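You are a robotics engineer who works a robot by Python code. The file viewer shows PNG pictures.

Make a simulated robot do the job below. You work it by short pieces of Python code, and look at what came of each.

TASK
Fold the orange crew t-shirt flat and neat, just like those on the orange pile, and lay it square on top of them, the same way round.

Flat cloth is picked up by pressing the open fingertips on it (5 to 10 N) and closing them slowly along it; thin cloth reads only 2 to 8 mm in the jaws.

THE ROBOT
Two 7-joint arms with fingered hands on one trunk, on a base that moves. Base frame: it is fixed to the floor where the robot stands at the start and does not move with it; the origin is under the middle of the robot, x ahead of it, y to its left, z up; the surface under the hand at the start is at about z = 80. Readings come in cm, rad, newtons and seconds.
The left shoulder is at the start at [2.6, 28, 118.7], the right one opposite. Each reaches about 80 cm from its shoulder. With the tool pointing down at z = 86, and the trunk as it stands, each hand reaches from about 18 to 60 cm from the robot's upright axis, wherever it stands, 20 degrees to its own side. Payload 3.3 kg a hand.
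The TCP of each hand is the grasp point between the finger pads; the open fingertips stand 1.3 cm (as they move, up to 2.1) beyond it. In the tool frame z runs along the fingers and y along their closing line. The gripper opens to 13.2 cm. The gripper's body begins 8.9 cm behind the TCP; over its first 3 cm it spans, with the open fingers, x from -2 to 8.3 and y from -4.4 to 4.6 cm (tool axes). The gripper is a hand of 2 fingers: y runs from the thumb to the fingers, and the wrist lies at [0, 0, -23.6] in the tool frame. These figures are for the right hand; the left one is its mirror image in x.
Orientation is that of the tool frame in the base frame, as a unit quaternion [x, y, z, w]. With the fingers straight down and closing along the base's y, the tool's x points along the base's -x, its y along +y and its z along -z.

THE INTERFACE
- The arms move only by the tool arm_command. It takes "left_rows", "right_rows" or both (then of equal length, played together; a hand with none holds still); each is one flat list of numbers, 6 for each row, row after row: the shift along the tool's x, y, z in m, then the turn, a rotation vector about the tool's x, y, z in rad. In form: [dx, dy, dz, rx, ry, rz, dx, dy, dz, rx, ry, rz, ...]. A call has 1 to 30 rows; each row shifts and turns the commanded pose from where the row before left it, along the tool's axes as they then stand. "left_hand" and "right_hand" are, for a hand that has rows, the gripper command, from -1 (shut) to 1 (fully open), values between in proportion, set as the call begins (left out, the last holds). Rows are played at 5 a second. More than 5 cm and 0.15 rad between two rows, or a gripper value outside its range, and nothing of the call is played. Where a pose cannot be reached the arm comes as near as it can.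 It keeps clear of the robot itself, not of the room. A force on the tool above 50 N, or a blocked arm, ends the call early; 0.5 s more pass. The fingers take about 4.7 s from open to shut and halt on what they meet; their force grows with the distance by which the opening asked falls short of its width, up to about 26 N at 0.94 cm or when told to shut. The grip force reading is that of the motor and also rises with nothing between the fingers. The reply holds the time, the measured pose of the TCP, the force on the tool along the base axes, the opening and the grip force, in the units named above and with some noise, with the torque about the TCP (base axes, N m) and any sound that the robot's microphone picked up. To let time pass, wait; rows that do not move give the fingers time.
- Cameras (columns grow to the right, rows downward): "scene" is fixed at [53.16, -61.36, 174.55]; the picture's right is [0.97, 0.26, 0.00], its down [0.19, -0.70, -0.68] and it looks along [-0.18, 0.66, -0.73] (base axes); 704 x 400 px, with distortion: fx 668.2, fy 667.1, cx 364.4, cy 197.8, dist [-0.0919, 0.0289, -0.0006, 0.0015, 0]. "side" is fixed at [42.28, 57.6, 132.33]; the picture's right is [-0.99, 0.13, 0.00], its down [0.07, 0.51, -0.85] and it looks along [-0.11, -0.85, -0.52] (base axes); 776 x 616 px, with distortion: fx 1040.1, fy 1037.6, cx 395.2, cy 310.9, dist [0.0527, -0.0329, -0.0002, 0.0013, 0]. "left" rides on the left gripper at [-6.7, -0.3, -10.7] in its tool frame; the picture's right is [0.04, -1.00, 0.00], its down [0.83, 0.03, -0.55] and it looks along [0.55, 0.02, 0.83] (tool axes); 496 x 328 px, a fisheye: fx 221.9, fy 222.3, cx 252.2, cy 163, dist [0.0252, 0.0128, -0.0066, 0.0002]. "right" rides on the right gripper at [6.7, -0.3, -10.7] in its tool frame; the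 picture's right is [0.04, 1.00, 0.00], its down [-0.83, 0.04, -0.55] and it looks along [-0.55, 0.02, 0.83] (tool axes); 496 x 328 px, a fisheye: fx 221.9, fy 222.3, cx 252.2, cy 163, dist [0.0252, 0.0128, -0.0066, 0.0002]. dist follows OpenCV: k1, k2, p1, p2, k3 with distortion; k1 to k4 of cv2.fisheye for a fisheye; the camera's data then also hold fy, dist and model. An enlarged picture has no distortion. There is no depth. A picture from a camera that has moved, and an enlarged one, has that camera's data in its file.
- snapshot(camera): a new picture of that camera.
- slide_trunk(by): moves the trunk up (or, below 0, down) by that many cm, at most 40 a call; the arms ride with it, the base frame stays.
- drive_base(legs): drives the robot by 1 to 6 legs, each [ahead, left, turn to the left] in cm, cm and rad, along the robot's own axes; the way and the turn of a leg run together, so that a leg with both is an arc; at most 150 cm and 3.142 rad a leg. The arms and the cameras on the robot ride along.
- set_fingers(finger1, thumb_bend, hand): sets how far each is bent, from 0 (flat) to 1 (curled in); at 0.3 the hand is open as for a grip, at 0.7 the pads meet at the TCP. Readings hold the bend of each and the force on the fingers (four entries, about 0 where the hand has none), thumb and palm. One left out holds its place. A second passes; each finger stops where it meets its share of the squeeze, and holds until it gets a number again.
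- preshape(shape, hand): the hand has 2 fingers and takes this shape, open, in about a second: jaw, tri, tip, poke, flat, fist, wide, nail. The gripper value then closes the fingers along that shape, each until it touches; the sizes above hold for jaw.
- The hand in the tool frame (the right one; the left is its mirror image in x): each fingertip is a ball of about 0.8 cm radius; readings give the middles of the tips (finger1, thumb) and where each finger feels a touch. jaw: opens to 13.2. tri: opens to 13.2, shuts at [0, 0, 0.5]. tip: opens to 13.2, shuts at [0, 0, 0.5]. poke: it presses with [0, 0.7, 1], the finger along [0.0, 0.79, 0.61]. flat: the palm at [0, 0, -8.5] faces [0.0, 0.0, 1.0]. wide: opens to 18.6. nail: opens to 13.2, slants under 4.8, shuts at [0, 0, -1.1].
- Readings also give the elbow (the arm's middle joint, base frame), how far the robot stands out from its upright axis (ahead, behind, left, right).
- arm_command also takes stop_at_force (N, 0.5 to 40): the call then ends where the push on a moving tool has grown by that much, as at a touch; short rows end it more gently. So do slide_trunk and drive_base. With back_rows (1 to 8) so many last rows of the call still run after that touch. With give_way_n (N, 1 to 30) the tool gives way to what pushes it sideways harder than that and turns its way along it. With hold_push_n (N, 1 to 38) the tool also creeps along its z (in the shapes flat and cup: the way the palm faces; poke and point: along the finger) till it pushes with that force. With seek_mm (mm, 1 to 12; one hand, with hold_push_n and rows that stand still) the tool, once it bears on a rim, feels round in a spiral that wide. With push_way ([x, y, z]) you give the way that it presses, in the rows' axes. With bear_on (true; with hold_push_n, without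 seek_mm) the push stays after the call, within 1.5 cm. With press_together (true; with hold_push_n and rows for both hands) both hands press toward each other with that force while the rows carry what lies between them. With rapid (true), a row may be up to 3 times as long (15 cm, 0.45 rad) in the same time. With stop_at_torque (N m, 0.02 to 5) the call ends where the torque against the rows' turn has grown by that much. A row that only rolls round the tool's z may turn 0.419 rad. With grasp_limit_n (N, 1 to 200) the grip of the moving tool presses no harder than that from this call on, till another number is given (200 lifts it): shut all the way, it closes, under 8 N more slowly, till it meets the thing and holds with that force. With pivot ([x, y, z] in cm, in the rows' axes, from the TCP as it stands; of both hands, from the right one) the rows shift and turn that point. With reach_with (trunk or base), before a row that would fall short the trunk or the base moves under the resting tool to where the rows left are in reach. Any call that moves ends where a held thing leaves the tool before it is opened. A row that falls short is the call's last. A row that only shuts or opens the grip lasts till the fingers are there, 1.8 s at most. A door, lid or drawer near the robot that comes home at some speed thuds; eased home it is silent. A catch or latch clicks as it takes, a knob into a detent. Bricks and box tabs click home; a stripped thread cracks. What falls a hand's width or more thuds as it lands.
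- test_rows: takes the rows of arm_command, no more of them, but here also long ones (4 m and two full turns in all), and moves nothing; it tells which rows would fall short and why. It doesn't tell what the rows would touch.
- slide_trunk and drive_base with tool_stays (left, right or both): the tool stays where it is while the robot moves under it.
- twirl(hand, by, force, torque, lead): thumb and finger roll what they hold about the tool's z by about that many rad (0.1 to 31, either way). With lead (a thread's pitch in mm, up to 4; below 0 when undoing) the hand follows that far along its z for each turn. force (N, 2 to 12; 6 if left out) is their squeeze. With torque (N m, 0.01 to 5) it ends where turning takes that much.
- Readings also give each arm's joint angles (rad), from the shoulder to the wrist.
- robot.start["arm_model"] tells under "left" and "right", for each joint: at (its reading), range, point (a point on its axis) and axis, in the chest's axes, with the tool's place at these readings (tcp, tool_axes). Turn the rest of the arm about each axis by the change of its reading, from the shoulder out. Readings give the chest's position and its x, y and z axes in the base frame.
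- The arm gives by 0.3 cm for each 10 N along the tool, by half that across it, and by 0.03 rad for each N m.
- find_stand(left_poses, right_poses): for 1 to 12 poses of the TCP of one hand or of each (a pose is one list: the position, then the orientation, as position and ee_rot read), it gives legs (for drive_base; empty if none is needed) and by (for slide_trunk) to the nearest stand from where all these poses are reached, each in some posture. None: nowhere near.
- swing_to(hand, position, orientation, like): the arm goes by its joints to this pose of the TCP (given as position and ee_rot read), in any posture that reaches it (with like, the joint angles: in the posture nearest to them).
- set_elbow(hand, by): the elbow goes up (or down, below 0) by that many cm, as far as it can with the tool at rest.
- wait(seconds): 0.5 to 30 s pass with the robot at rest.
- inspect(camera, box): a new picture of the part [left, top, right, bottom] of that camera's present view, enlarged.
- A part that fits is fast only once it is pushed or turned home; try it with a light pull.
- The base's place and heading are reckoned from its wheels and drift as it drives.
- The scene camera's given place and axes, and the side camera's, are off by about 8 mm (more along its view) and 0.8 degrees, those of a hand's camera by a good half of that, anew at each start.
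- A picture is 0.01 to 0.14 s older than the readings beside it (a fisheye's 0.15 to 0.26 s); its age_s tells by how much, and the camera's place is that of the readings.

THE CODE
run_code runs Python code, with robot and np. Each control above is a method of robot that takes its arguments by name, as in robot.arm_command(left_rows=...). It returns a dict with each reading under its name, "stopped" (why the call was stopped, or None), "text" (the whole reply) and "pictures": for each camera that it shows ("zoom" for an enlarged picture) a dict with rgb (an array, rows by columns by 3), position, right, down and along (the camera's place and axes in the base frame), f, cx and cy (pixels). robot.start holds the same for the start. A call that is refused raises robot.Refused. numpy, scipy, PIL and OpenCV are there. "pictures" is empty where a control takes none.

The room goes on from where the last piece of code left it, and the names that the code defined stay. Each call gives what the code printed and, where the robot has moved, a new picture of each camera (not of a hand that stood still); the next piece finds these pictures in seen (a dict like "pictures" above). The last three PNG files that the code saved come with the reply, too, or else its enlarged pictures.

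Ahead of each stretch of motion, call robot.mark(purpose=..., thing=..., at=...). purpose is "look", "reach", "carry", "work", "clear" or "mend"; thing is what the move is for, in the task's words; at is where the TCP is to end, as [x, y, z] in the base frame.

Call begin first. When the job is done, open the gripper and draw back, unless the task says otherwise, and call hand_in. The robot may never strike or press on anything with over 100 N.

Request:
begin()

```text
The code runs in /workdir/runs/start0.
time_s: 0.0
left_position: [24.65, 14.27, 111.03]
left_ee_rot: [-0.002, 1.0, -0.001, 0.0]
left_contact_force: [0.0, 0.0, 0.0]
left_wrist_torque: [0.0, 0.0, 0.0]
left_gripper_width: 13.19
left_gripper_force: 0.1
left_shape: jaw
left_bend: [0.3, 0.3]
left_finger forces: [0.0, 0.0, 0.1, 0.0, 0.1, 0.0]
left_fingertips: [[-0.01, 7.46, 0.46], [0.03, -7.53, 0.47]]
left_joint angles: [2.55, 0.374, -1.642, 2.171, -1.223, 0.876, -1.211]
left_elbow: [19.1, 36.0, 141.5]
right_position: [39.49, -10.69, 112.79]
right_ee_rot: [0.001, 1.0, -0.001, -0.001]
right_contact_force: [0.0, 0.0, 0.0]
right_wrist_torque: [0.0, 0.0, 0.0]
right_gripper_width: 13.19
right_gripper_force: 0.0
right_shape: jaw
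right_bend: [0.3, 0.3]
right_finger forces: [0.0, 0.0, 0.1, 0.0, 0.1, 0.1]
right_fingertips: [[-0.06, 7.42, 0.45], [0.02, -7.36, 0.47]]
right_joint angles: [2.541, -0.033, -2.168, 1.36, -1.216, 1.042, 1.285]
right_elbow: [20.9, -24.7, 141.2]
trunk travel left (down, up): [-46.8, 29.3]
robot x, y, heading: [0.11, -0.1, 0.0]
stands out: [44.0, 28.0, 42.0, 34.0]
chest position: [0.96, 0.06, 118.65]
chest axes: [[0.9995, 0.0, -0.0309], [0.0, 1.0, -0.0005], [0.0309, 0.0005, 0.9995]]
at 0 s; pictures: scene, right, left, side
```

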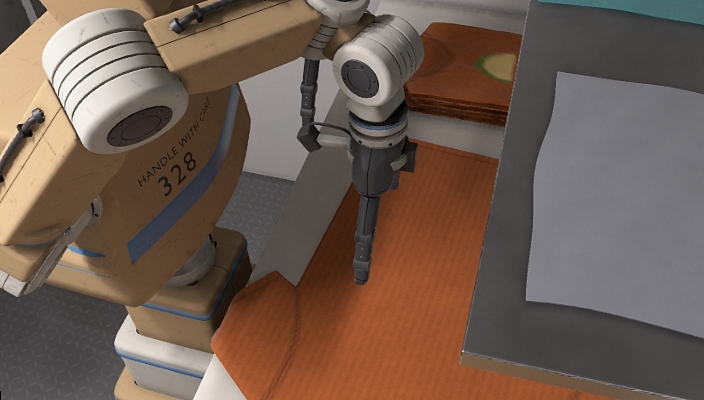

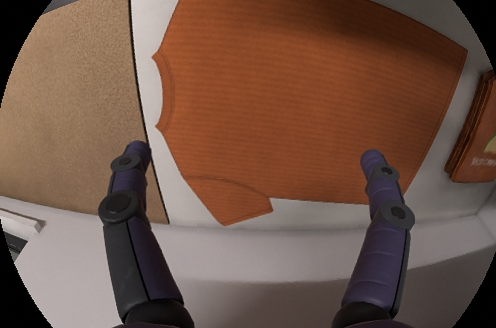

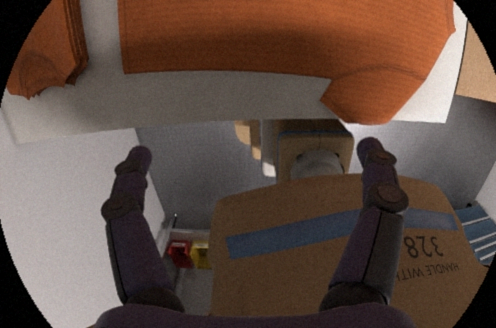

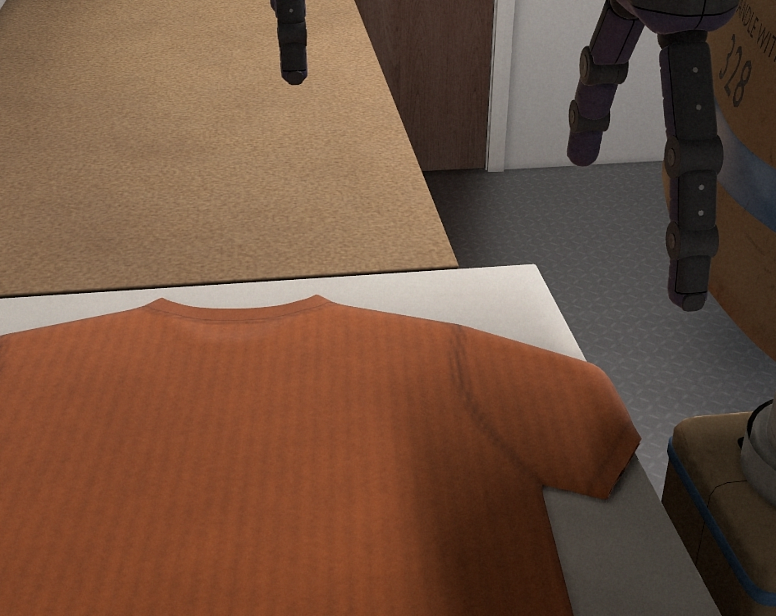

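```python
import cv2, json
from PIL import Image
print(robot.start.keys())
for k,p in robot.start['pictures'].items():
    print(k,{a:(b if a!='rgb' else b.shape) for a,b in p.items()})
print(robot.start['arm_model'])
P0=robot.start['pictures']
for k in ['scene','right','left']:
    im=P0[k]['rgb']
    Image.fromarray(cv2.resize(im,None,fx=2.5,fy=2.5,interpolation=cv2.INTER_CUBIC)).save(f'{k}0.png')
```

```text
dict_keys(['stopped', 'text', 'time_s', 'left_position', 'left_ee_rot', 'left_contact_force', 'left_wrist_torque', 'left_gripper_width', 'left_gripper_force', 'left_shape', 'left_bend', 'left_finger forces', 'left_fingertips', 'left_joint angles', 'left_elbow', 'right_position', 'right_ee_rot', 'right_contact_force', 'right_wrist_torque', 'right_gripper_width', 'right_gripper_force', 'right_shape', 'right_bend', 'right_finger forces', 'right_fingertips', 'right_joint angles', 'right_elbow', 'trunk travel left (down, up)', 'robot x, y, heading', 'stands out', 'chest position', 'chest axes', 'pictures', 'arm_model'])
scene {'position': array([ 53.16, -61.36, 174.55]), 'right': array([0.9658, 0.2595, 0.    ]), 'down': array([ 0.1893, -0.7044, -0.6841]), 'along': array([-0.1775,  0.6606, -0.7294]), 'f': 668.2, 'cx': 364.4, 'cy': 197.8, 'fy': 667.1, 'dist': array([-0.0919,  0.0289, -0.0006,  0.0015,  0.    ]), 'model': 'radial', 'age_s': 0.039, 'rgb': (400, 704, 3)}
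right {'position': array([ 32.79, -10.95, 123.58]), 'right': array([-0.0398,  0.9992, -0.0028]), 'down': array([0.8342, 0.0348, 0.5504]), 'along': array([ 0.5501,  0.0195, -0.8349]), 'f': 221.9, 'cx': 252.2, 'cy': 163.0, 'fy': 222.3, 'dist': array([ 0.0252,  0.0128, -0.0066,  0.0002]), 'model': 'fisheye', 'age_s': 0.24, 'rgb': (328, 496, 3)}
left {'position': array([ 31.36,  13.94, 121.69]), 'right': array([-0.0377, -0.9993,  0.0017]), 'down': array([-0.8317,  0.0323,  0.5542]), 'along': array([-0.5539,  0.0195, -0.8323]), 'f': 221.9, 'cx': 252.2, 'cy': 163.0, 'fy': 222.3, 'dist': array([ 0.0252,  0.0128, -0.0066,  0.0002]), 'model': 'fisheye', 'age_s': 0.206, 'rgb': (328, 496, 3)}
side {'position': array([ 42.28,  57.6 , 132.33]), 'right': array([-0.9911,  0.1331,  0.    ]), 'down': array([ 0.0691,  0.5141, -0.8549]), 'along': array([-0.1138, -0.8473, -0.5187]), 'f': 1040.1, 'cx': 395.2, 'cy': 310.9, 'fy': 1037.6, 'dist': array([ 0.0527, -0.0329, -0.0002,  0.0013,  0.    ]), 'model': 'radial', 'age_s': 0.051, 'rgb': (616, 776, 3)}
{'left': {'at': [2.55045, 0.37333, -1.64253, 2.17067, -1.22295, 0.87616, -1.21073], 'range': [[-1.15192, 2.96706], [-0.40143, 2.56563], [-2.56563, 2.56563], [0.03491, 2.51327], [-1.46608, 1.46608], [-2.00713, 2.00713], [-3.00197, 3.00197]], 'point': [[1.62, 21.36, 0.1], [1.62, 27.96, 0.1], [6.13, 31.15, 6.87], [17.4, 35.94, 23.41], [17.52, 16.06, 21.27], [22.77, 14.16, 16.91], [22.95, 14.16, 11.41]], 'axis': [[0.0, -1.0, -0.0005], [-0.8321, -0.0003, 0.5546], [-0.5164, -0.3644, -0.775], [0.8155, 0.0671, -0.5749], [-0.5738, 0.2237, -0.7878], [0.3492, 0.937, 0.0117], [-0.0333, 0.0, 0.9994]], 'slides': [False, False, False, False, False, False, False], 'tcp': [23.55, 14.16, -6.71], 'tool_axes': [[-0.9994, -0.0032, -0.0333], [-0.0032, 1.0, -0.0001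], [0.0333, 0.0, -0.9994]]}, 'right': {'at': [2.5405, -0.03334, -2.16805, 1.35944, -1.21719, 1.04231, 1.28526], 'range': [[-1.15192, 2.96706], [-0.40143, 2.56563], [-2.56563, 2.56563], [0.03491, 2.51327], [-1.46608, 1.46608], [-2.00713, 2.00713], [-3.00197, 3.00197]], 'point': [[1.62, -21.47, 0.08], [1.62, -28.08, 0.07], [6.54, -27.79, 7.29], [19.27, -24.78, 23.17], [31.6, -9.04, 22.53], [37.57, -10.77, 19.15], [37.75, -10.78, 13.65]], 'axis': [[0.0, -1.0, -0.0005], [0.8265, 0.0003, -0.5629], [0.5626, 0.033, 0.8261], [-0.6941, 0.5618, 0.4502], [0.4558, -0.1412, 0.8788], [0.2825, 0.9592, 0.0076], [0.032, -0.0015, -0.9995]], 'slides': [False, False, False, False, False, False, False], 'tcp': [38.33, -10.81, -4.47], 'tool_axes': [[-0.9995, 0.001, -0.032], [0.0011, 1.0, -0.0015], [0.032, -0.0015, -0.9995]]}}
at 0 s; pictures: scene0.png, right0.png, left0.png
```

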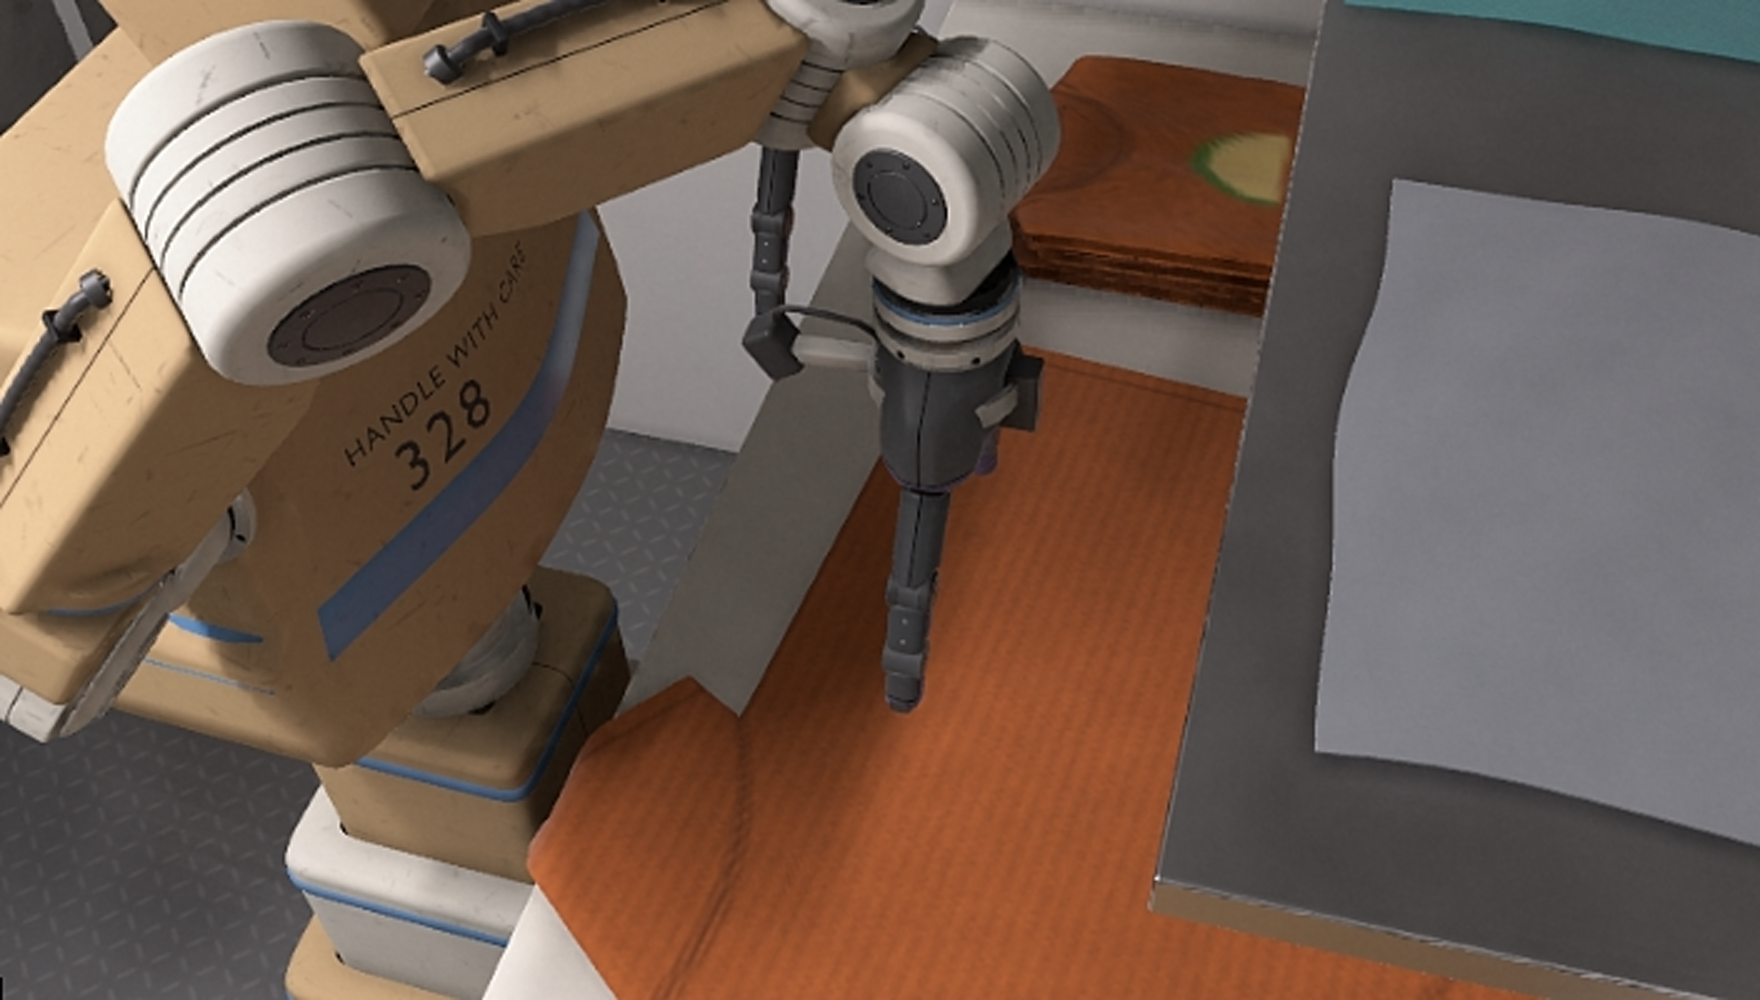

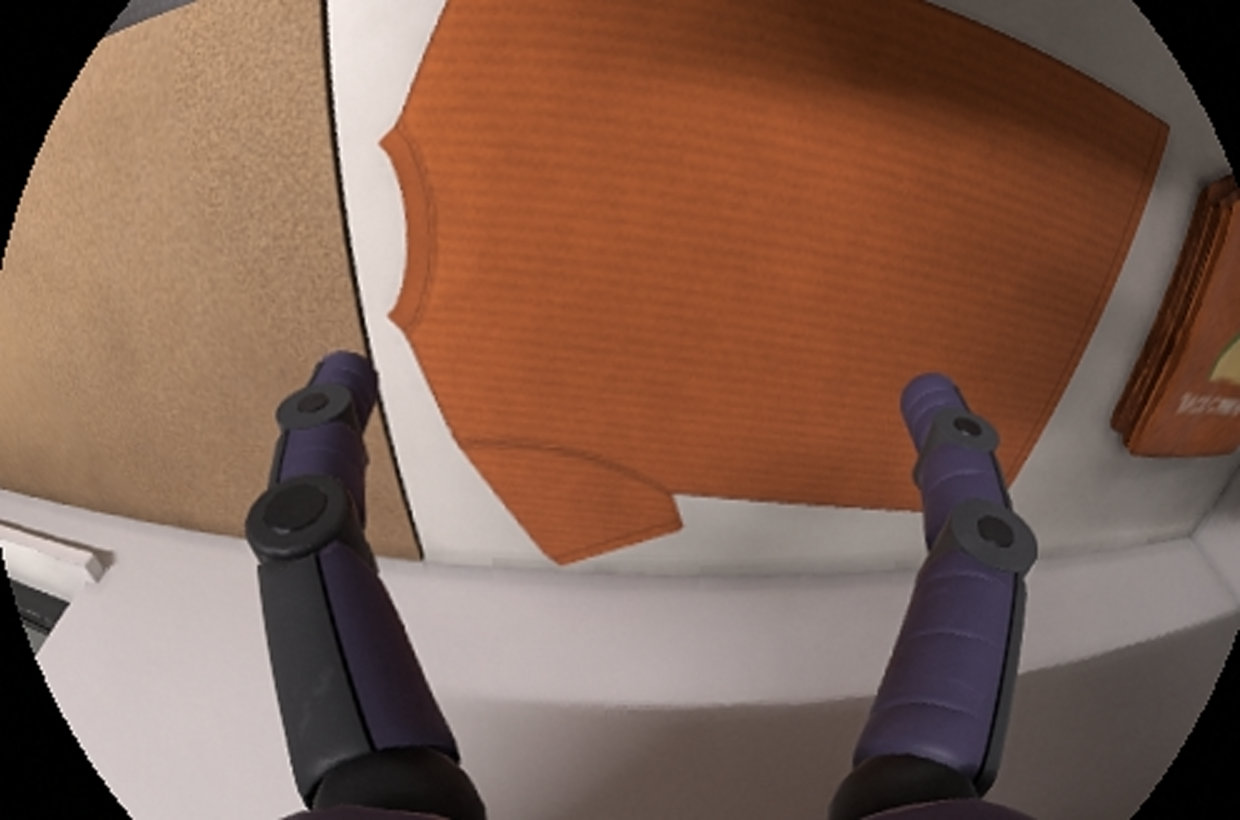

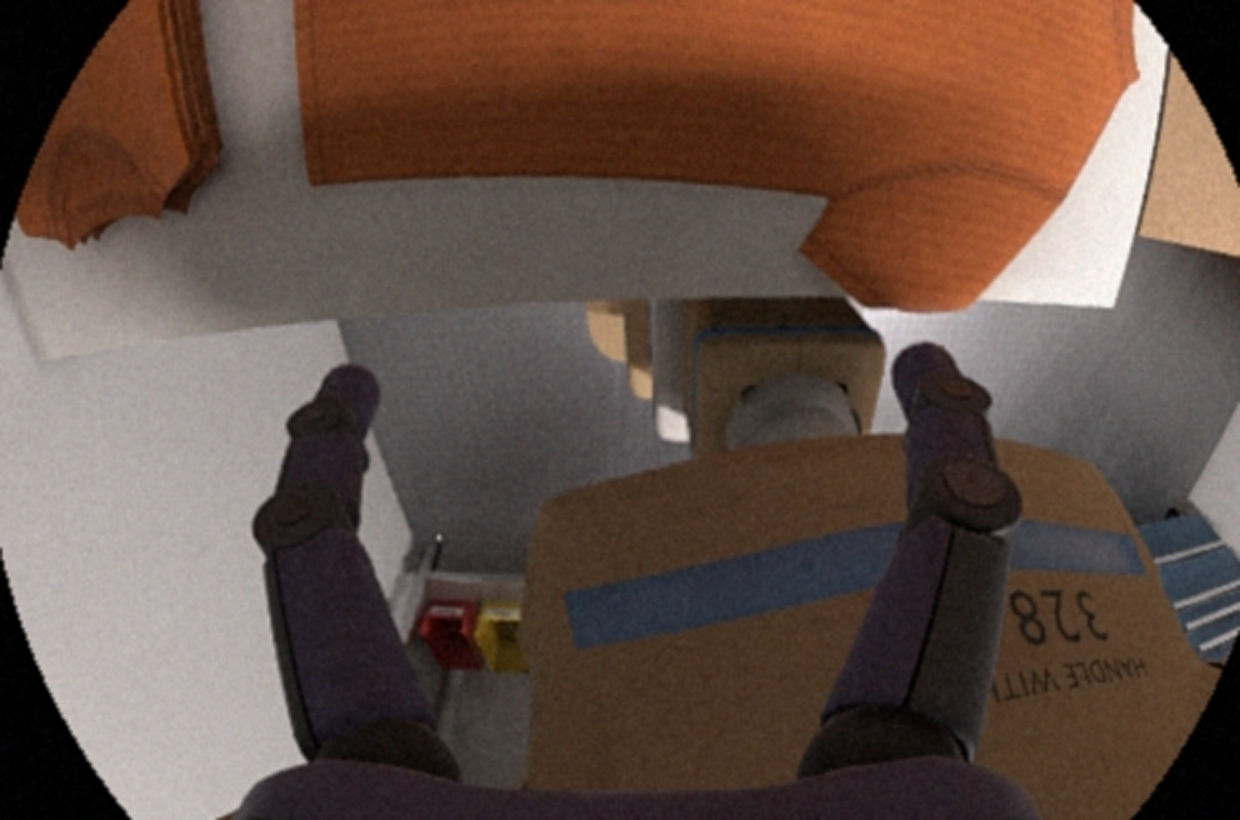

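```python
def project(p,X):
    X=np.asarray(X,float); sh=X.shape[:-1]; X=X.reshape(-1,3)-np.array(p['position'])
    x=X@np.array(p['right']); y=X@np.array(p['down']); z=X@np.array(p['along'])
    fy=p.get('fy',p['f']); m=p.get('model'); d=p.get('dist')
    if m=='fisheye':
        r=np.hypot(x,y); th=np.arctan2(r,z)
        td=th*(1+d[0]*th**2+d[1]*th**4+d[2]*th**6+d[3]*th**8)
        s=td/np.maximum(r,1e-9); u=x*s; v=y*s; ok=th<1.35
    else:
        ok=z>1e-3; z=np.where(ok,z,1); u=x/z; v=y/z
        if d is not None and len(d):
            r2=u*u+v*v; k=1+d[0]*r2+d[1]*r2**2+d[4]*r2**3
            ok&=r2<0.8
            u,v=u*k+2*d[2]*u*v+d[3]*(r2+2*u*u), v*k+d[2]*(r2+2*v*v)+2*d[3]*u*v
    U=np.stack([p['f']*u+p['cx'],fy*v+p['cy']],-1); U[~ok]=-1e4
    return U.reshape(sh+(2,))
def ray(p,u,v):
    fy=p.get('fy',p['f']); m=p.get('model'); d=p.get('dist')
    a=(u-p['cx'])/p['f']; b=(v-p['cy'])/fy
    if m=='fisheye':
        td=np.hypot(a,b); th=td
        for i in range(30): th=td/(1+d[0]*th**2+d[1]*th**4+d[2]*th**6+d[3]*th**8)
        s=np.sin(th)/max(td,1e-9); c=np.array([a*s,b*s,np.cos(th)])
    else:
        if d is not None and len(d):
            q=cv2.undistortPoints(np.array([[[a,b]]],float),np.eye(3),np.array(d,float))[0,0]; a,b=q
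        c=np.array([a,b,1.]); c/=np.linalg.norm(c)
    return np.array(p['position'],float), c[0]*np.array(p['right'])+c[1]*np.array(p['down'])+c[2]*np.array(p['along'])
def onz(p,u,v,z=80):
    o,d=ray(p,u,v); return o+d*(z-o[2])/d[2]
def tri(*obs):
    A=np.zeros((3,3));b=np.zeros(3);rs=[]
    for p,u,v in obs:
        o,d=ray(p,u,v); M=np.eye(3)-np.outer(d,d); A+=M; b+=M@o; rs.append((o,M))
    X=np.linalg.solve(A,b); return X,[round(float(np.linalg.norm(M@(X-o))),2) for o,M in rs]
def ortho(p,z=80,xr=(0,110),yr=(-50,90),s=8,grid=10,name=None):
    # picture: up = +x, left = +y
    xs=xr[1]-np.arange(int((xr[1]-xr[0])*s))/s; ys=yr[1]-np.arange(int((yr[1]-yr[0])*s))/s
    X,Y=np.meshgrid(xs,ys,indexing='ij')
    U=project(p,np.stack([X,Y,np.full_like(X,z)],-1)).astype(np.float32)
    im=cv2.remap(np.ascontiguousarray(p['rgb']),U[...,0],U[...,1],cv2.INTER_CUBIC)
    if grid:
        ov=im.copy()
        for x in range(int(np.ceil(xr[0]/grid))*grid,int(xr[1])+1,grid):
            r=int(round((xr[1]-x)*s)); cv2.line(ov,(0,r),(im.shape[1],r),(0,255,255),1); cv2.putText(im,str(x),(2,r-2),0,0.45,(255,255,0),1); cv2.putText(ov,str(x),(2,r-2),0,0.45,(255,255,0),1)
        for y in range(int(np.ceil(yr[0]/grid))*grid,int(yr[1])+1,grid):
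            c=int(round((yr[1]-y)*s)); cv2.line(ov,(c,0),(c,im.shape[0]),(0,255,255),1); cv2.putText(im,str(y),(c+2,12),0,0.45,(255,255,0),1); cv2.putText(ov,str(y),(c+2,12),0,0.45,(255,255,0),1)
        im=cv2.addWeighted(im,0.7,ov,0.3,0)
    if name: Image.fromarray(im).save(name)
    return im
ortho(P0['right'],name='o_r.png'); ortho(P0['left'],name='o_l.png'); ortho(P0['scene'],name='o_s.png');
```

```text
at 0 s; pictures: o_r.png, o_l.png, o_s.png
```

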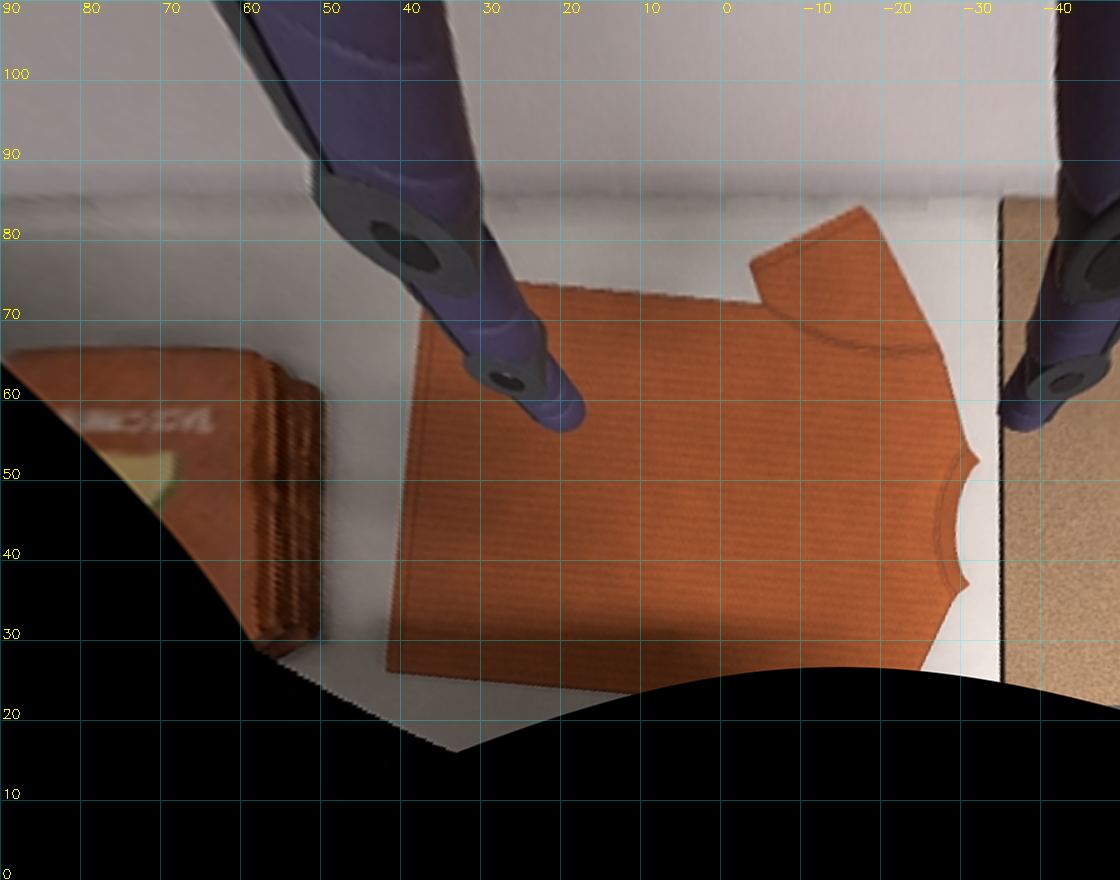

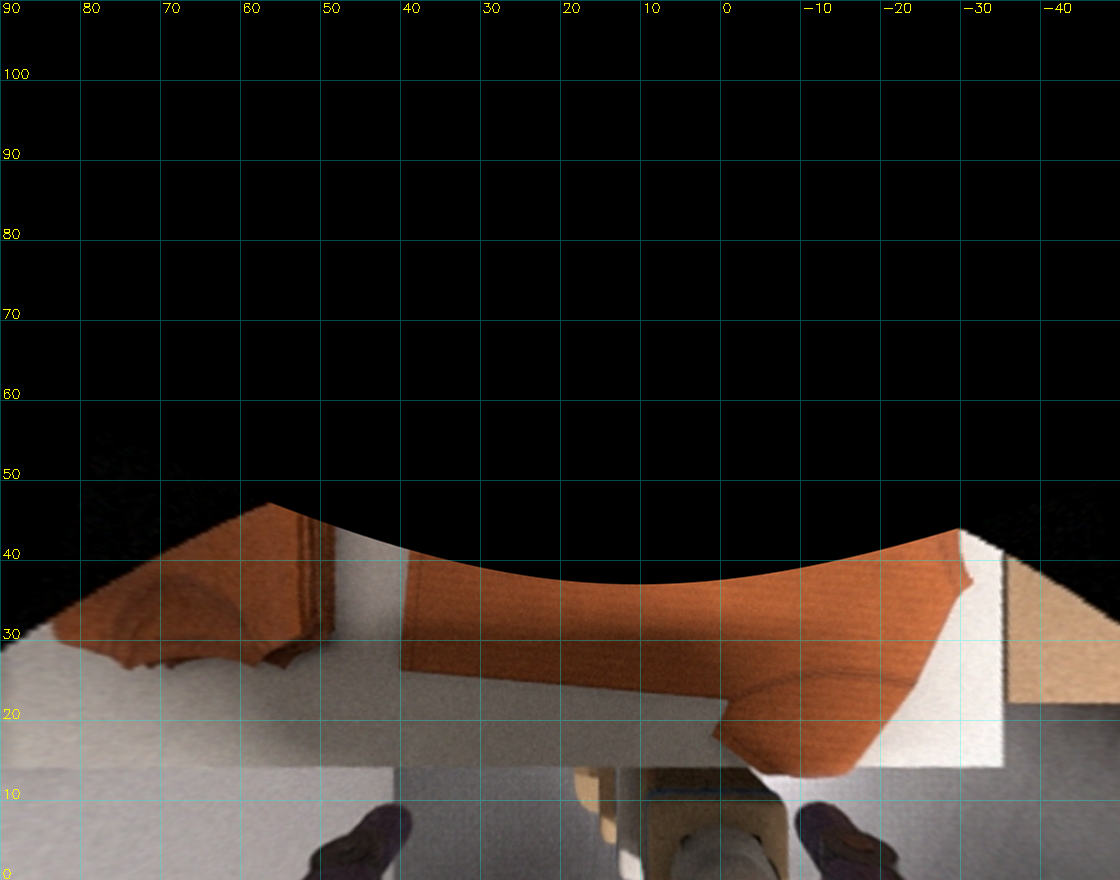

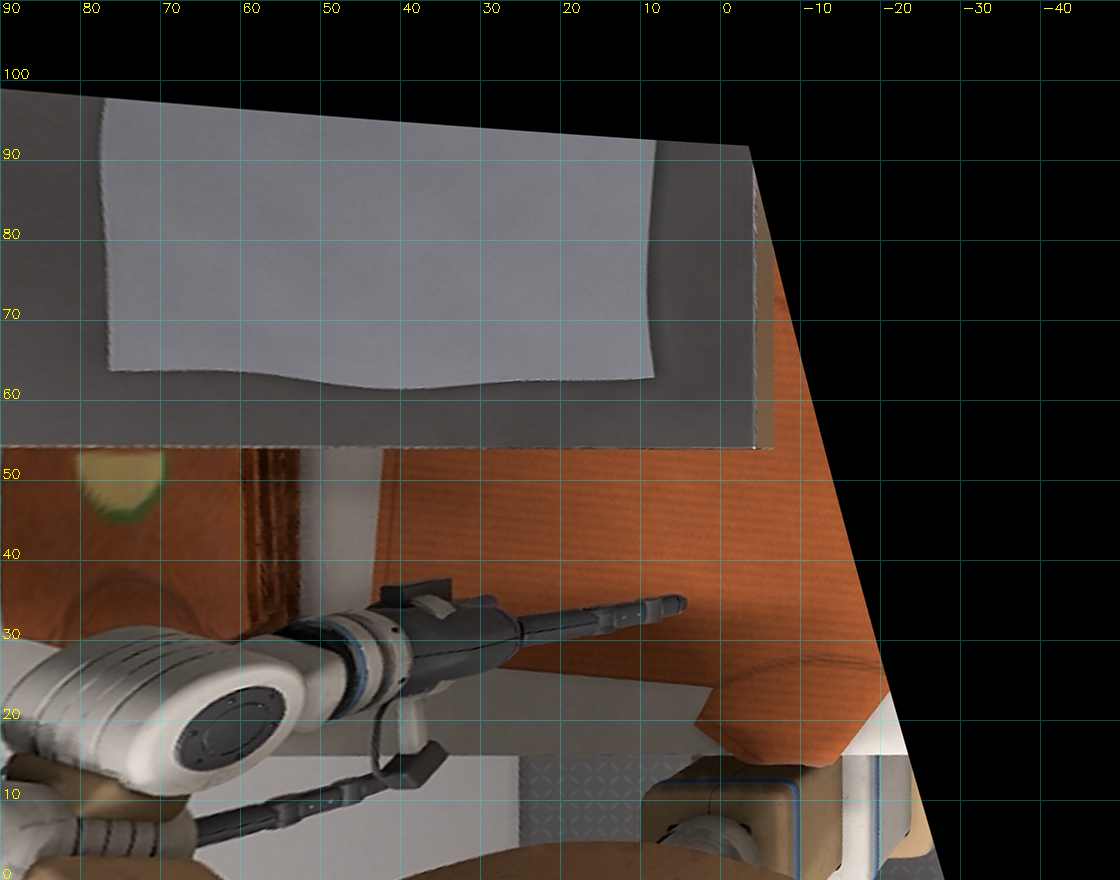

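```python
z1=robot.inspect(camera='scene',box=[390,10,540,140])['pictures']['zoom']
z2=robot.inspect(camera='right',box=[416,50,496,200])['pictures']['zoom']
z3=robot.inspect(camera='left',box=[0,0,130,130])['pictures']['zoom']
for z in (z1,z2,z3): print({a:(b if a!='rgb' else b.shape) for a,b in z.items()})
```

```text
{'position': array([ 53.16, -61.36, 174.55]), 'right': array([0.9658, 0.2595, 0.    ]), 'down': array([ 0.1893, -0.7044, -0.6841]), 'along': array([-0.1775,  0.6606, -0.7294]), 'f': 2001.4, 'cx': 47.6, 'cy': 570.1, 'age_s': 0.039, 'rgb': (397, 704, 3)}
{'position': array([ 32.79, -10.95, 123.58]), 'right': array([-0.0398,  0.9992, -0.0028]), 'down': array([0.8342, 0.0348, 0.5504]), 'along': array([ 0.5501,  0.0195, -0.8349]), 'f': 205.0, 'cx': 56.3, 'cy': 439.4, 'age_s': 0.24, 'rgb': (496, 496, 3)}
{'position': array([ 31.36,  13.94, 121.69]), 'right': array([-0.0377, -0.9993,  0.0017]), 'down': array([-0.8317,  0.0323,  0.5542]), 'along': array([-0.5539,  0.0195, -0.8323]), 'f': 250.5, 'cx': 537.1, 'cy': 537.1, 'age_s': 0.206, 'rgb': (496, 496, 3)}
at 0 s; pictures: 002_zoom.png, 003_zoom.png, 004_zoom.png
```

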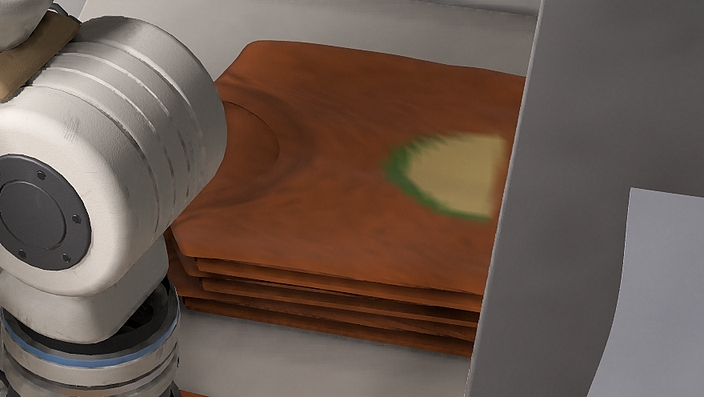

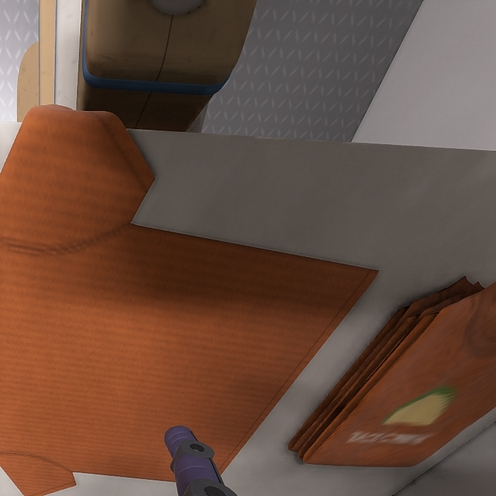

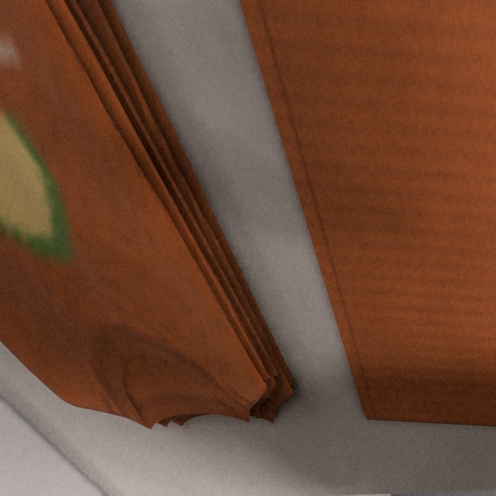

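```python
print('yellow c1',tri((z1,490,218),(z2,383,426)))
print('yellow c2',tri((z1,503,136),(z2,432,423)))
print('green tip',tri((z1,385,168),(z2,450,386),(z3,68,258)))
print('green tip r/l',tri((z2,450,386),(z3,68,258)))
print('shoulder corner',tri((z1,185,256),(z3,268,390)))
print('hem corner',tri((z2,378,270),(z3,366,420)), onz(z2,378,270), onz(z3,366,420))
print('armpit',tri((z2,131,223),(P0['left'],828/2.5,197/2.5),(P0['side'],541,484),(P0['scene'],740/2.5,716/2.5)))
for p,u,v in [(z2,131,223),(P0['left'],828/2.5,197/2.5),(P0['side'],541,484),(P0['scene'],740/2.5,716/2.5)]: print(onz(p,u,v))
ortho(z1,z=85,xr=(15,75),yr=(35,95),s=12,grid=5,name='a.png'); ortho(z2,z=85,xr=(15,75),yr=(35,95),s=12,grid=5,name='b.png'); ortho(z3,z=85,xr=(15,75),yr=(35,95),s=12,grid=5,name='c.png');
```

```text
yellow c1 (array([53.60749274, 66.85175579, 81.52274441]), [0.23, 0.23])
yellow c2 (array([53.28908744, 81.0660246 , 79.62623701]), [0.09, 0.09])
green tip (array([43.93569868, 66.23642478, 83.46310286]), [1.91, 1.08, 2.19])
green tip r/l (array([41.16885447, 53.95192685, 90.41936102]), [0.26, 0.26])
shoulder corner (array([32.14354953, 46.89505039, 87.77847757]), [1.91, 1.91])
hem corner (array([26.37848607, 38.53263795, 82.53106097]), [0.03, 0.03]) [25.99793826 41.54204058 80.        ] [26.0421855  40.15366591 80.        ]
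armpit (array([23.36502276, -0.29716039, 81.2458869 ]), [0.92, 0.63, 0.37, 1.24])
[22.17917898 -0.28162948 80.        ]
[22.52391092 -1.07617942 80.        ]
[23.21490686 -1.239663   80.        ]
[24.18186186  0.87376824 80.        ]
at 0 s; pictures: a.png, b.png, c.png
```

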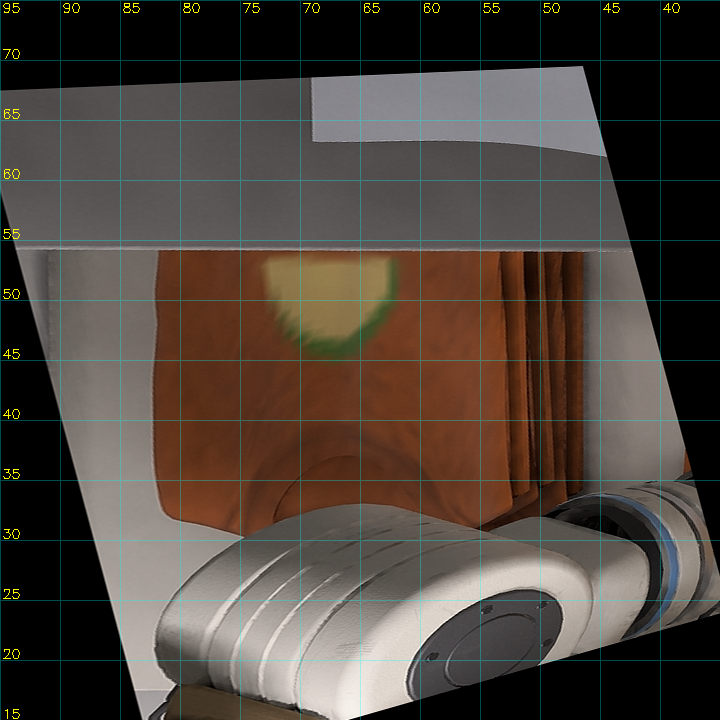

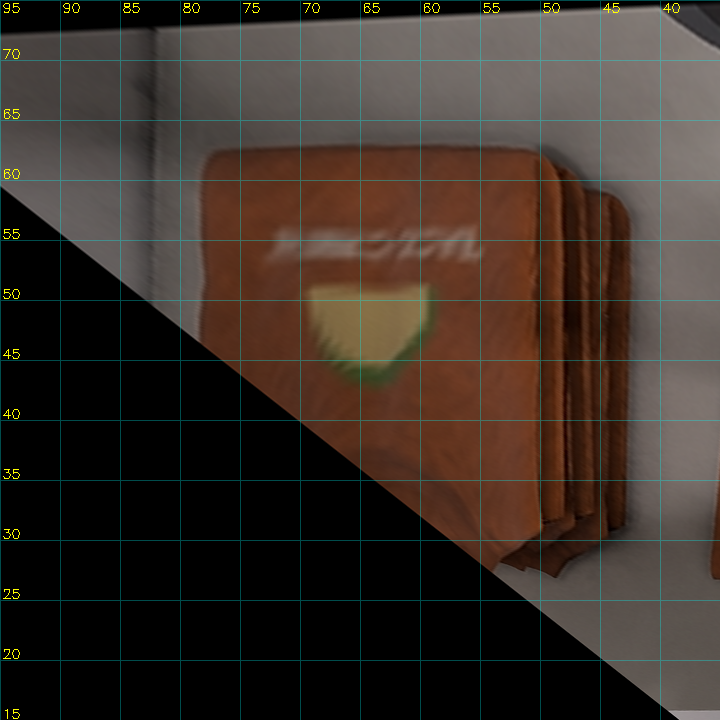

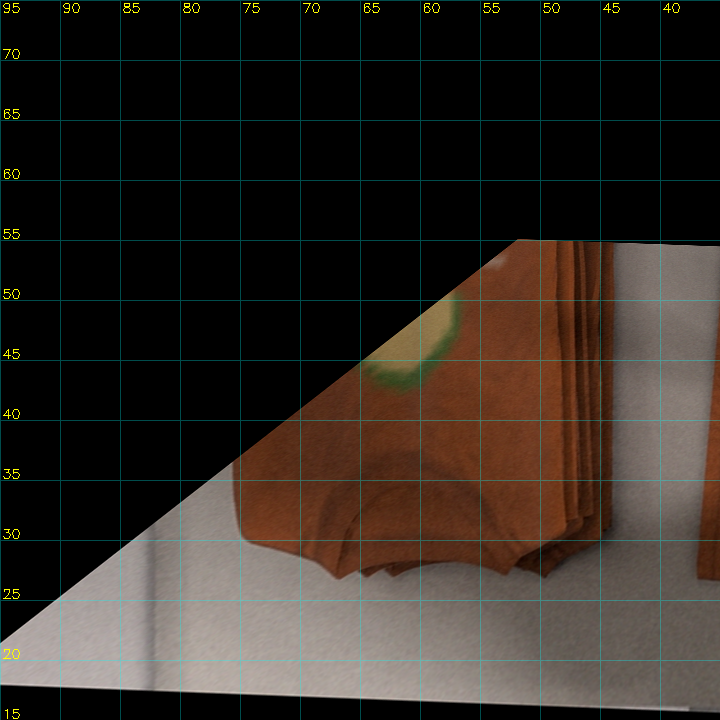

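```python
z4=robot.inspect(camera='right',box=[0,200,200,328])['pictures']['zoom']
z5=robot.inspect(camera='right',box=[300,200,496,328])['pictures']['zoom']
z6=robot.inspect(camera='right',box=[0,0,496,328])['pictures']['zoom']
for z in (z4,z5,z6): print({a:(b if a!='rgb' else b.shape) for a,b in z.items()})
```

```text
{'position': array([ 32.79, -10.95, 123.58]), 'right': array([-0.0398,  0.9992, -0.0028]), 'down': array([0.8342, 0.0348, 0.5504]), 'along': array([ 0.5501,  0.0195, -0.8349]), 'f': 251.3, 'cx': 538.8, 'cy': -43.2, 'age_s': 0.24, 'rgb': (496, 496, 3)}
{'position': array([ 32.79, -10.95, 123.58]), 'right': array([-0.0398,  0.9992, -0.0028]), 'down': array([0.8342, 0.0348, 0.5504]), 'along': array([ 0.5501,  0.0195, -0.8349]), 'f': 251.3, 'cx': -43.0, 'cy': -43.0, 'age_s': 0.24, 'rgb': (496, 496, 3)}
{'position': array([ 32.79, -10.95, 123.58]), 'right': array([-0.0398,  0.9992, -0.0028]), 'down': array([0.8342, 0.0348, 0.5504]), 'along': array([ 0.5501,  0.0195, -0.8349]), 'f': 115.6, 'cx': 247.8, 'cy': 247.8, 'age_s': 0.24, 'rgb': (496, 496, 3)}
at 0 s; pictures: 005_zoom.png, 006_zoom.png, 007_zoom.png
```

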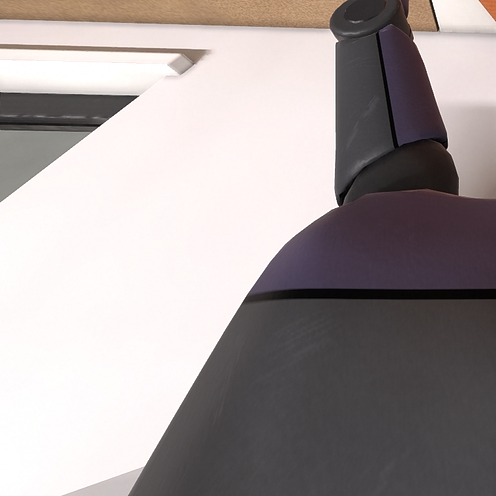

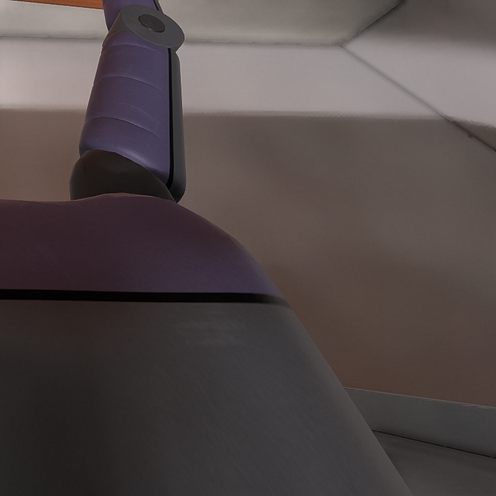

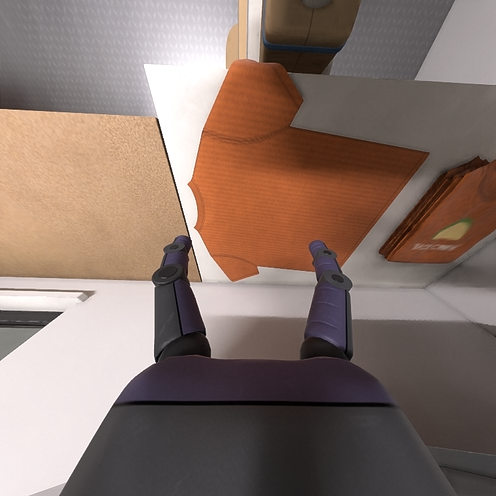

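```python
def onx(p,u,v,x):
    o,d=ray(p,u,v); return o+d*(x-o[0])/d[0]
for u,v in [(345,390),(496,407),(375,432),(496,460),(200,113),(440,118),(340,43),(496,150)]:
    print((u,v),onx(z5,u,v,85.5).round(1),onx(z5,u,v,54).round(1))
print(onx(z4,65,495,85.5),onx(z4,140,468,85.5))
Q=[0,1,0,0]
for L,Rr in [([[74,38,81,*Q]],[[80,-14,81,*Q]]),([[70,38,81,*Q]],[[70,-20,81,*Q]]),([[28,38,81,*Q],[48,38,81,*Q]],[[16,-12,81,*Q],[52,-12,81,*Q]])]:
    r=robot.find_stand(left_poses=L,right_poses=Rr); print(r['text'])
```

```text
(345, 390) [ 85.5  33.4 126.6] [ 54.    6.9 124.8]
(496, 407) [ 85.5  48.9 127.5] [ 54.   13.1 125.1]
(375, 432) [ 85.5  33.7 128.7] [ 54.    7.  125.6]
(496, 460) [ 85.5  44.2 130. ] [ 54.   11.2 126.2]
(200, 113) [85.5 40.6 98.2] [ 54.    9.8 113.4]
(440, 118) [85.5 91.7 98.1] [ 54.   30.3 113.3]
(340, 43) [85.5 94.8 79.3] [ 54.   31.6 105.8]
(496, 150) [ 85.5  93.4 103.6] [ 54.   31.1 115.6]
[ 85.5        -50.0688129  131.21097387] [ 85.5        -45.06894087 130.17794942]
legs: None
by: None
legs: None
by: None
legs: None
by: None
at 0 s; pictures: scene, side
```

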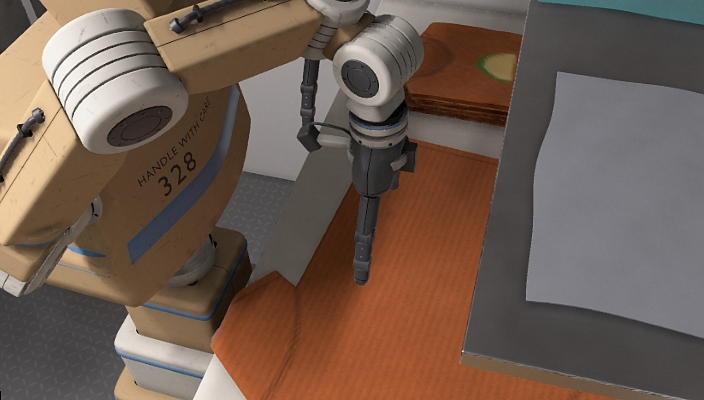

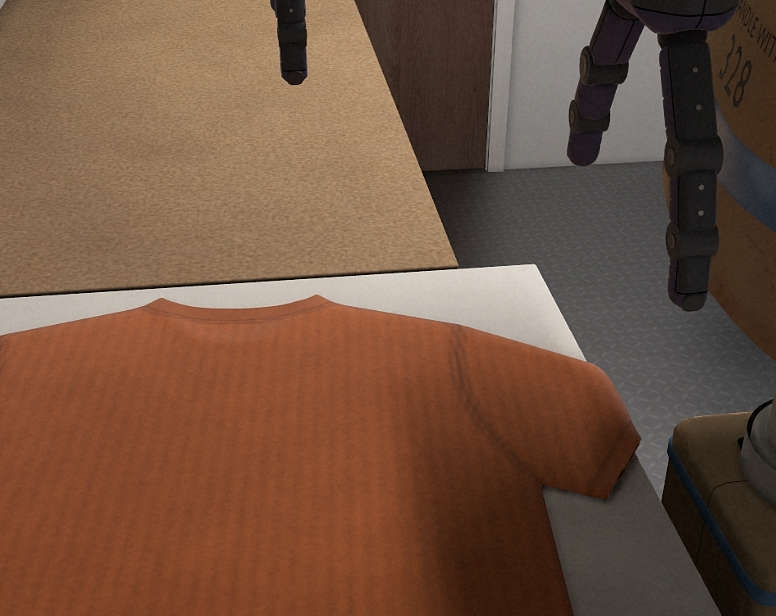

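```python
from scipy.spatial.transform import Rotation as Rot, Slerp
S=dict(robot.start)
def upd(r):
    for k,v in r.items():
        if k not in('pictures',): S[k]=v
    return r
def cur(h): return np.array(S[h+'_position'],float), Rot.from_quat(S[h+'_ee_rot'])
R0=Rot.from_quat([0,1,0,0])
def ori(yaw=0,tilt=0,tdir=0):
    # yaw about base z (deg); then fingers lean by tilt toward the compass direction tdir (0=+x, 90=+y)
    a=np.radians(tdir); ax=np.array([np.sin(a),-np.cos(a),0])
    return Rot.from_rotvec(ax*np.radians(tilt))*Rot.from_euler('z',yaw,degrees=True)*R0
def rows_of(start,poses):
    p,R=start; out=[]
    for q,Rq in poses:
        q=np.array(q,float)
        out+=list(R.inv().apply(q-p)/100)+list((R.inv()*Rq).as_rotvec()); p,R=q,Rq
    return [float(x) for x in out]
def test(h,poses):
    r=robot.test_rows(**{h+'_rows':rows_of(cur(h),poses)}); return r['text']
print(ori(0,30,0).apply([0,0,1]))
print(test('right',[([16,-12,95],ori()),([16,-12,81],ori())]))
print(test('right',[([20,-12,95],ori()),([20,-12,81],ori())]))
print(test('right',[([52,-12,81],ori())]))
print(test('right',[([52,-12,85],ori()),([80,-14,81],ori(0,40))]))
print(test('left',[([28,38,95],ori()),([28,38,81],ori()),([48,38,81],ori())]))
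print(test('left',[([50,38,85],ori()),([73,36,81],ori(0,40))]))
```

```text
[ 0.5        0.        -0.8660254]
right hand would fall short: row 1, 2 (row 1: the arm would meet the robot's body; short by 6.1 cm and 0.0 rad; another posture of the arm reaches the last pose; with reach_with the robot looks for a place from which the rows are in reach)
right fingertips at the last pose, as now bent (base frame): [[15.9, -4.7, 80.6], [15.9, -19.5, 80.6]]
right hand would fall short: row 1, 2 (row 1: the arm would meet the robot's body; short by 1.1 cm and 0.0 rad; another posture of the arm reaches the last pose; with reach_with the robot looks for a place from which the rows are in reach)
right fingertips at the last pose, as now bent (base frame): [[19.9, -4.7, 80.6], [19.9, -19.5, 80.6]]
right hand would fall short: row 1 (row 1: joint 3 at its end (1 is at the shoulder); short by 0.7 cm and 0.0 rad; another posture of the arm reaches the last pose; with reach_with the robot looks for a place from which the rows are in reach)
right fingertips at the last pose, as now bent (base frame): [[51.9, -4.7, 80.6], [51.9, -19.5, 80.6]]
right hand would fall short: row 2 (row 2: joint 3 at its end (1 is at the shoulder); short by 27.3 cm and 0.663 rad; no clear posture reaches the last pose from here; it does with the base 10.0 cm ahead and 0.0 to the left and the trunk moved by -30.0; with reach_with the robot looks for a place from which the rows are in reach)
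right fingertips at the last pose, as now bent (base frame): [[80.2, -6.6, 80.8], [80.2, -21.4, 80.8]]
every row is in reach
left fingertips at the last pose, as now bent (base frame): [[47.9, 45.4, 80.7], [47.9, 30.5, 80.6]]
left hand would fall short: row 2 (row 2: joint 3 at its end (1 is at the shoulder); short by 5.7 cm and 0.157 rad; the last pose is in reach with the trunk moved by -10.0 cm; with reach_with the robot looks for a place from which the rows are in reach)
left fingertips at the last pose, as now bent (base frame): [[73.2, 43.4, 80.8], [73.2, 28.5, 80.8]]
at 0 s; pictures: scene, side
```

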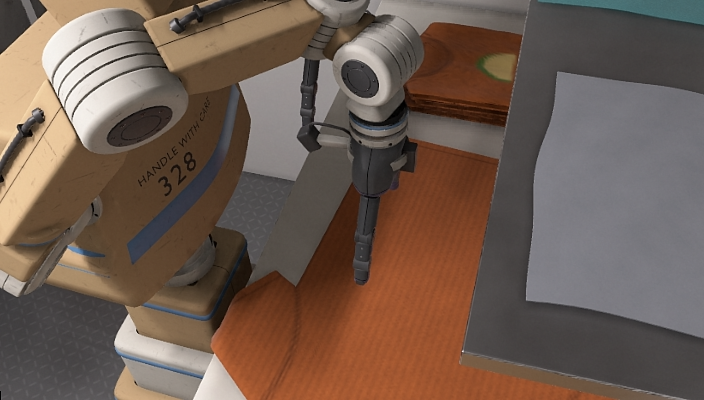

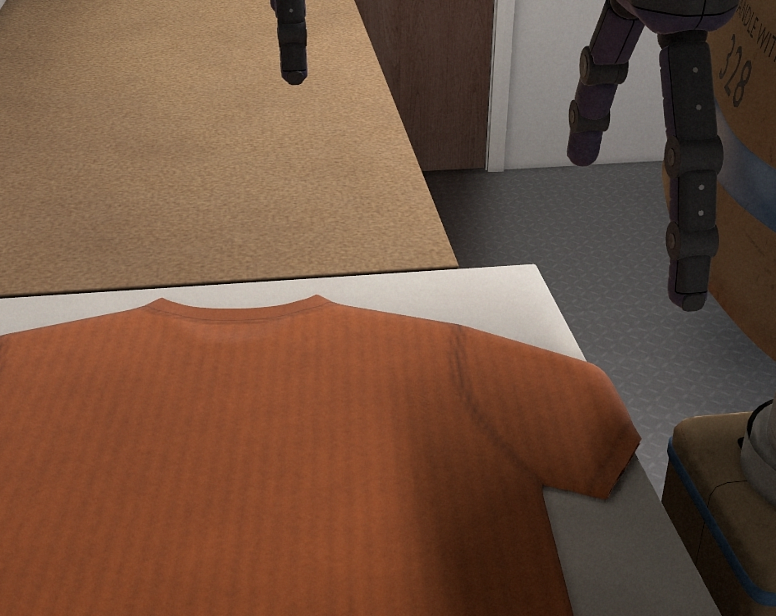

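```python
AM=robot.start['arm_model']
from scipy.optimize import least_squares
def chest(): return np.array(S['chest position'],float), np.array(S['chest axes'],float).T
def fk(h,q,ch=None):
    m=AM[h]; cp,cR=ch if ch is not None else chest()
    R=np.eye(3); t=np.zeros(3); pts=[]
    for i in range(7):
        p=np.array(m['point'][i]); a=np.array(m['axis'][i]); a=a/np.linalg.norm(a)
        pts.append(R@p+t)
        Ri=Rot.from_rotvec(a*(q[i]-m['at'][i])).as_matrix()
        t=R@(p-Ri@p)+t; R=R@Ri
    tcp=R@np.array(m['tcp'])+t; T=R@np.array(m['tool_axes']).T
    return cp+cR@tcp, Rot.from_matrix(cR@T), np.array([cp+cR@p for p in pts])
def ik(h,p,R,q0,ch=None,w=0.02):
    rg=np.array(AM[h]['range']); q0=np.clip(q0,rg[:,0]+.031,rg[:,1]-.031)
    def f(q):
        a,b,_=fk(h,q,ch); return np.r_[a-np.array(p),(b*R.inv()).as_rotvec()*30,w*(q-q0)]
    s=least_squares(f,q0,bounds=(rg[:,0]+.03,rg[:,1]-.03),max_nfev=60)
    return s.x,np.linalg.norm(s.fun[:6])
for h in('left','right'):
    a,b,pts=fk(h,S[h+'_joint angles']); print(a,b.as_quat(),pts.round(1))
    print(np.linalg.norm(pts[3]-pts[1]),np.linalg.norm(pts[5]-pts[3]),np.linalg.norm(a-pts[5]))
rng=np.random.default_rng(0)
def allik(h,p,R,n=14,ch=None):
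    rg=np.array(AM[h]['range']); out=[]
    for i in range(n):
        q,e=ik(h,p,R,rng.uniform(rg[:,0],rg[:,1]),ch)
        if e<0.3: out.append((q.round(2),fk(h,q,ch)[2][3].round(0)))
    return out
for o in allik('right',[52,-12,81],ori(),20): print(o)
```

```text
[ 24.28773194  14.21679332 111.20865571] [-1.38364053e-03  9.99998241e-01 -5.47505643e-04  1.14150592e-03] [[  2.6  21.4 118.7]
 [  2.6  28.  118.7]
 [  7.3  31.2 125.3]
 [ 19.1  36.  141.5]
 [ 19.1  16.1 139.4]
 [ 24.2  14.2 134.8]
 [ 24.3  14.2 129.3]]
29.25770757161353 23.35456100211535 23.632347317800345
[ 39.13914013 -10.74265701 113.01565422] [-1.86973685e-04  9.99999278e-01 -8.02604047e-04  8.74468880e-04] [[  2.6 -21.4 118.7]
 [  2.6 -28.  118.7]
 [  7.7 -27.7 125.8]
 [ 20.9 -24.7 141.2]
 [ 33.2  -9.  140.2]
 [ 39.1 -10.7 136.6]
 [ 39.1 -10.7 131.1]]
29.257246693155633 23.401610992098476 23.631729536726766
(array([ 1.09, -0.37, -0.18,  0.45,  0.84, -1.54, -2.  ]), array([ 27., -17., 108.]))
(array([ 1.11, -0.19, -0.11,  0.47, -0.82, -1.56, -0.53]), array([ 29., -22., 108.]))
(array([ 0.93, -0.26, -0.22,  0.79,  0.13, -1.72, -1.36]), array([ 26., -20., 104.]))
at 0 s; pictures: none, as the robot has not moved
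```

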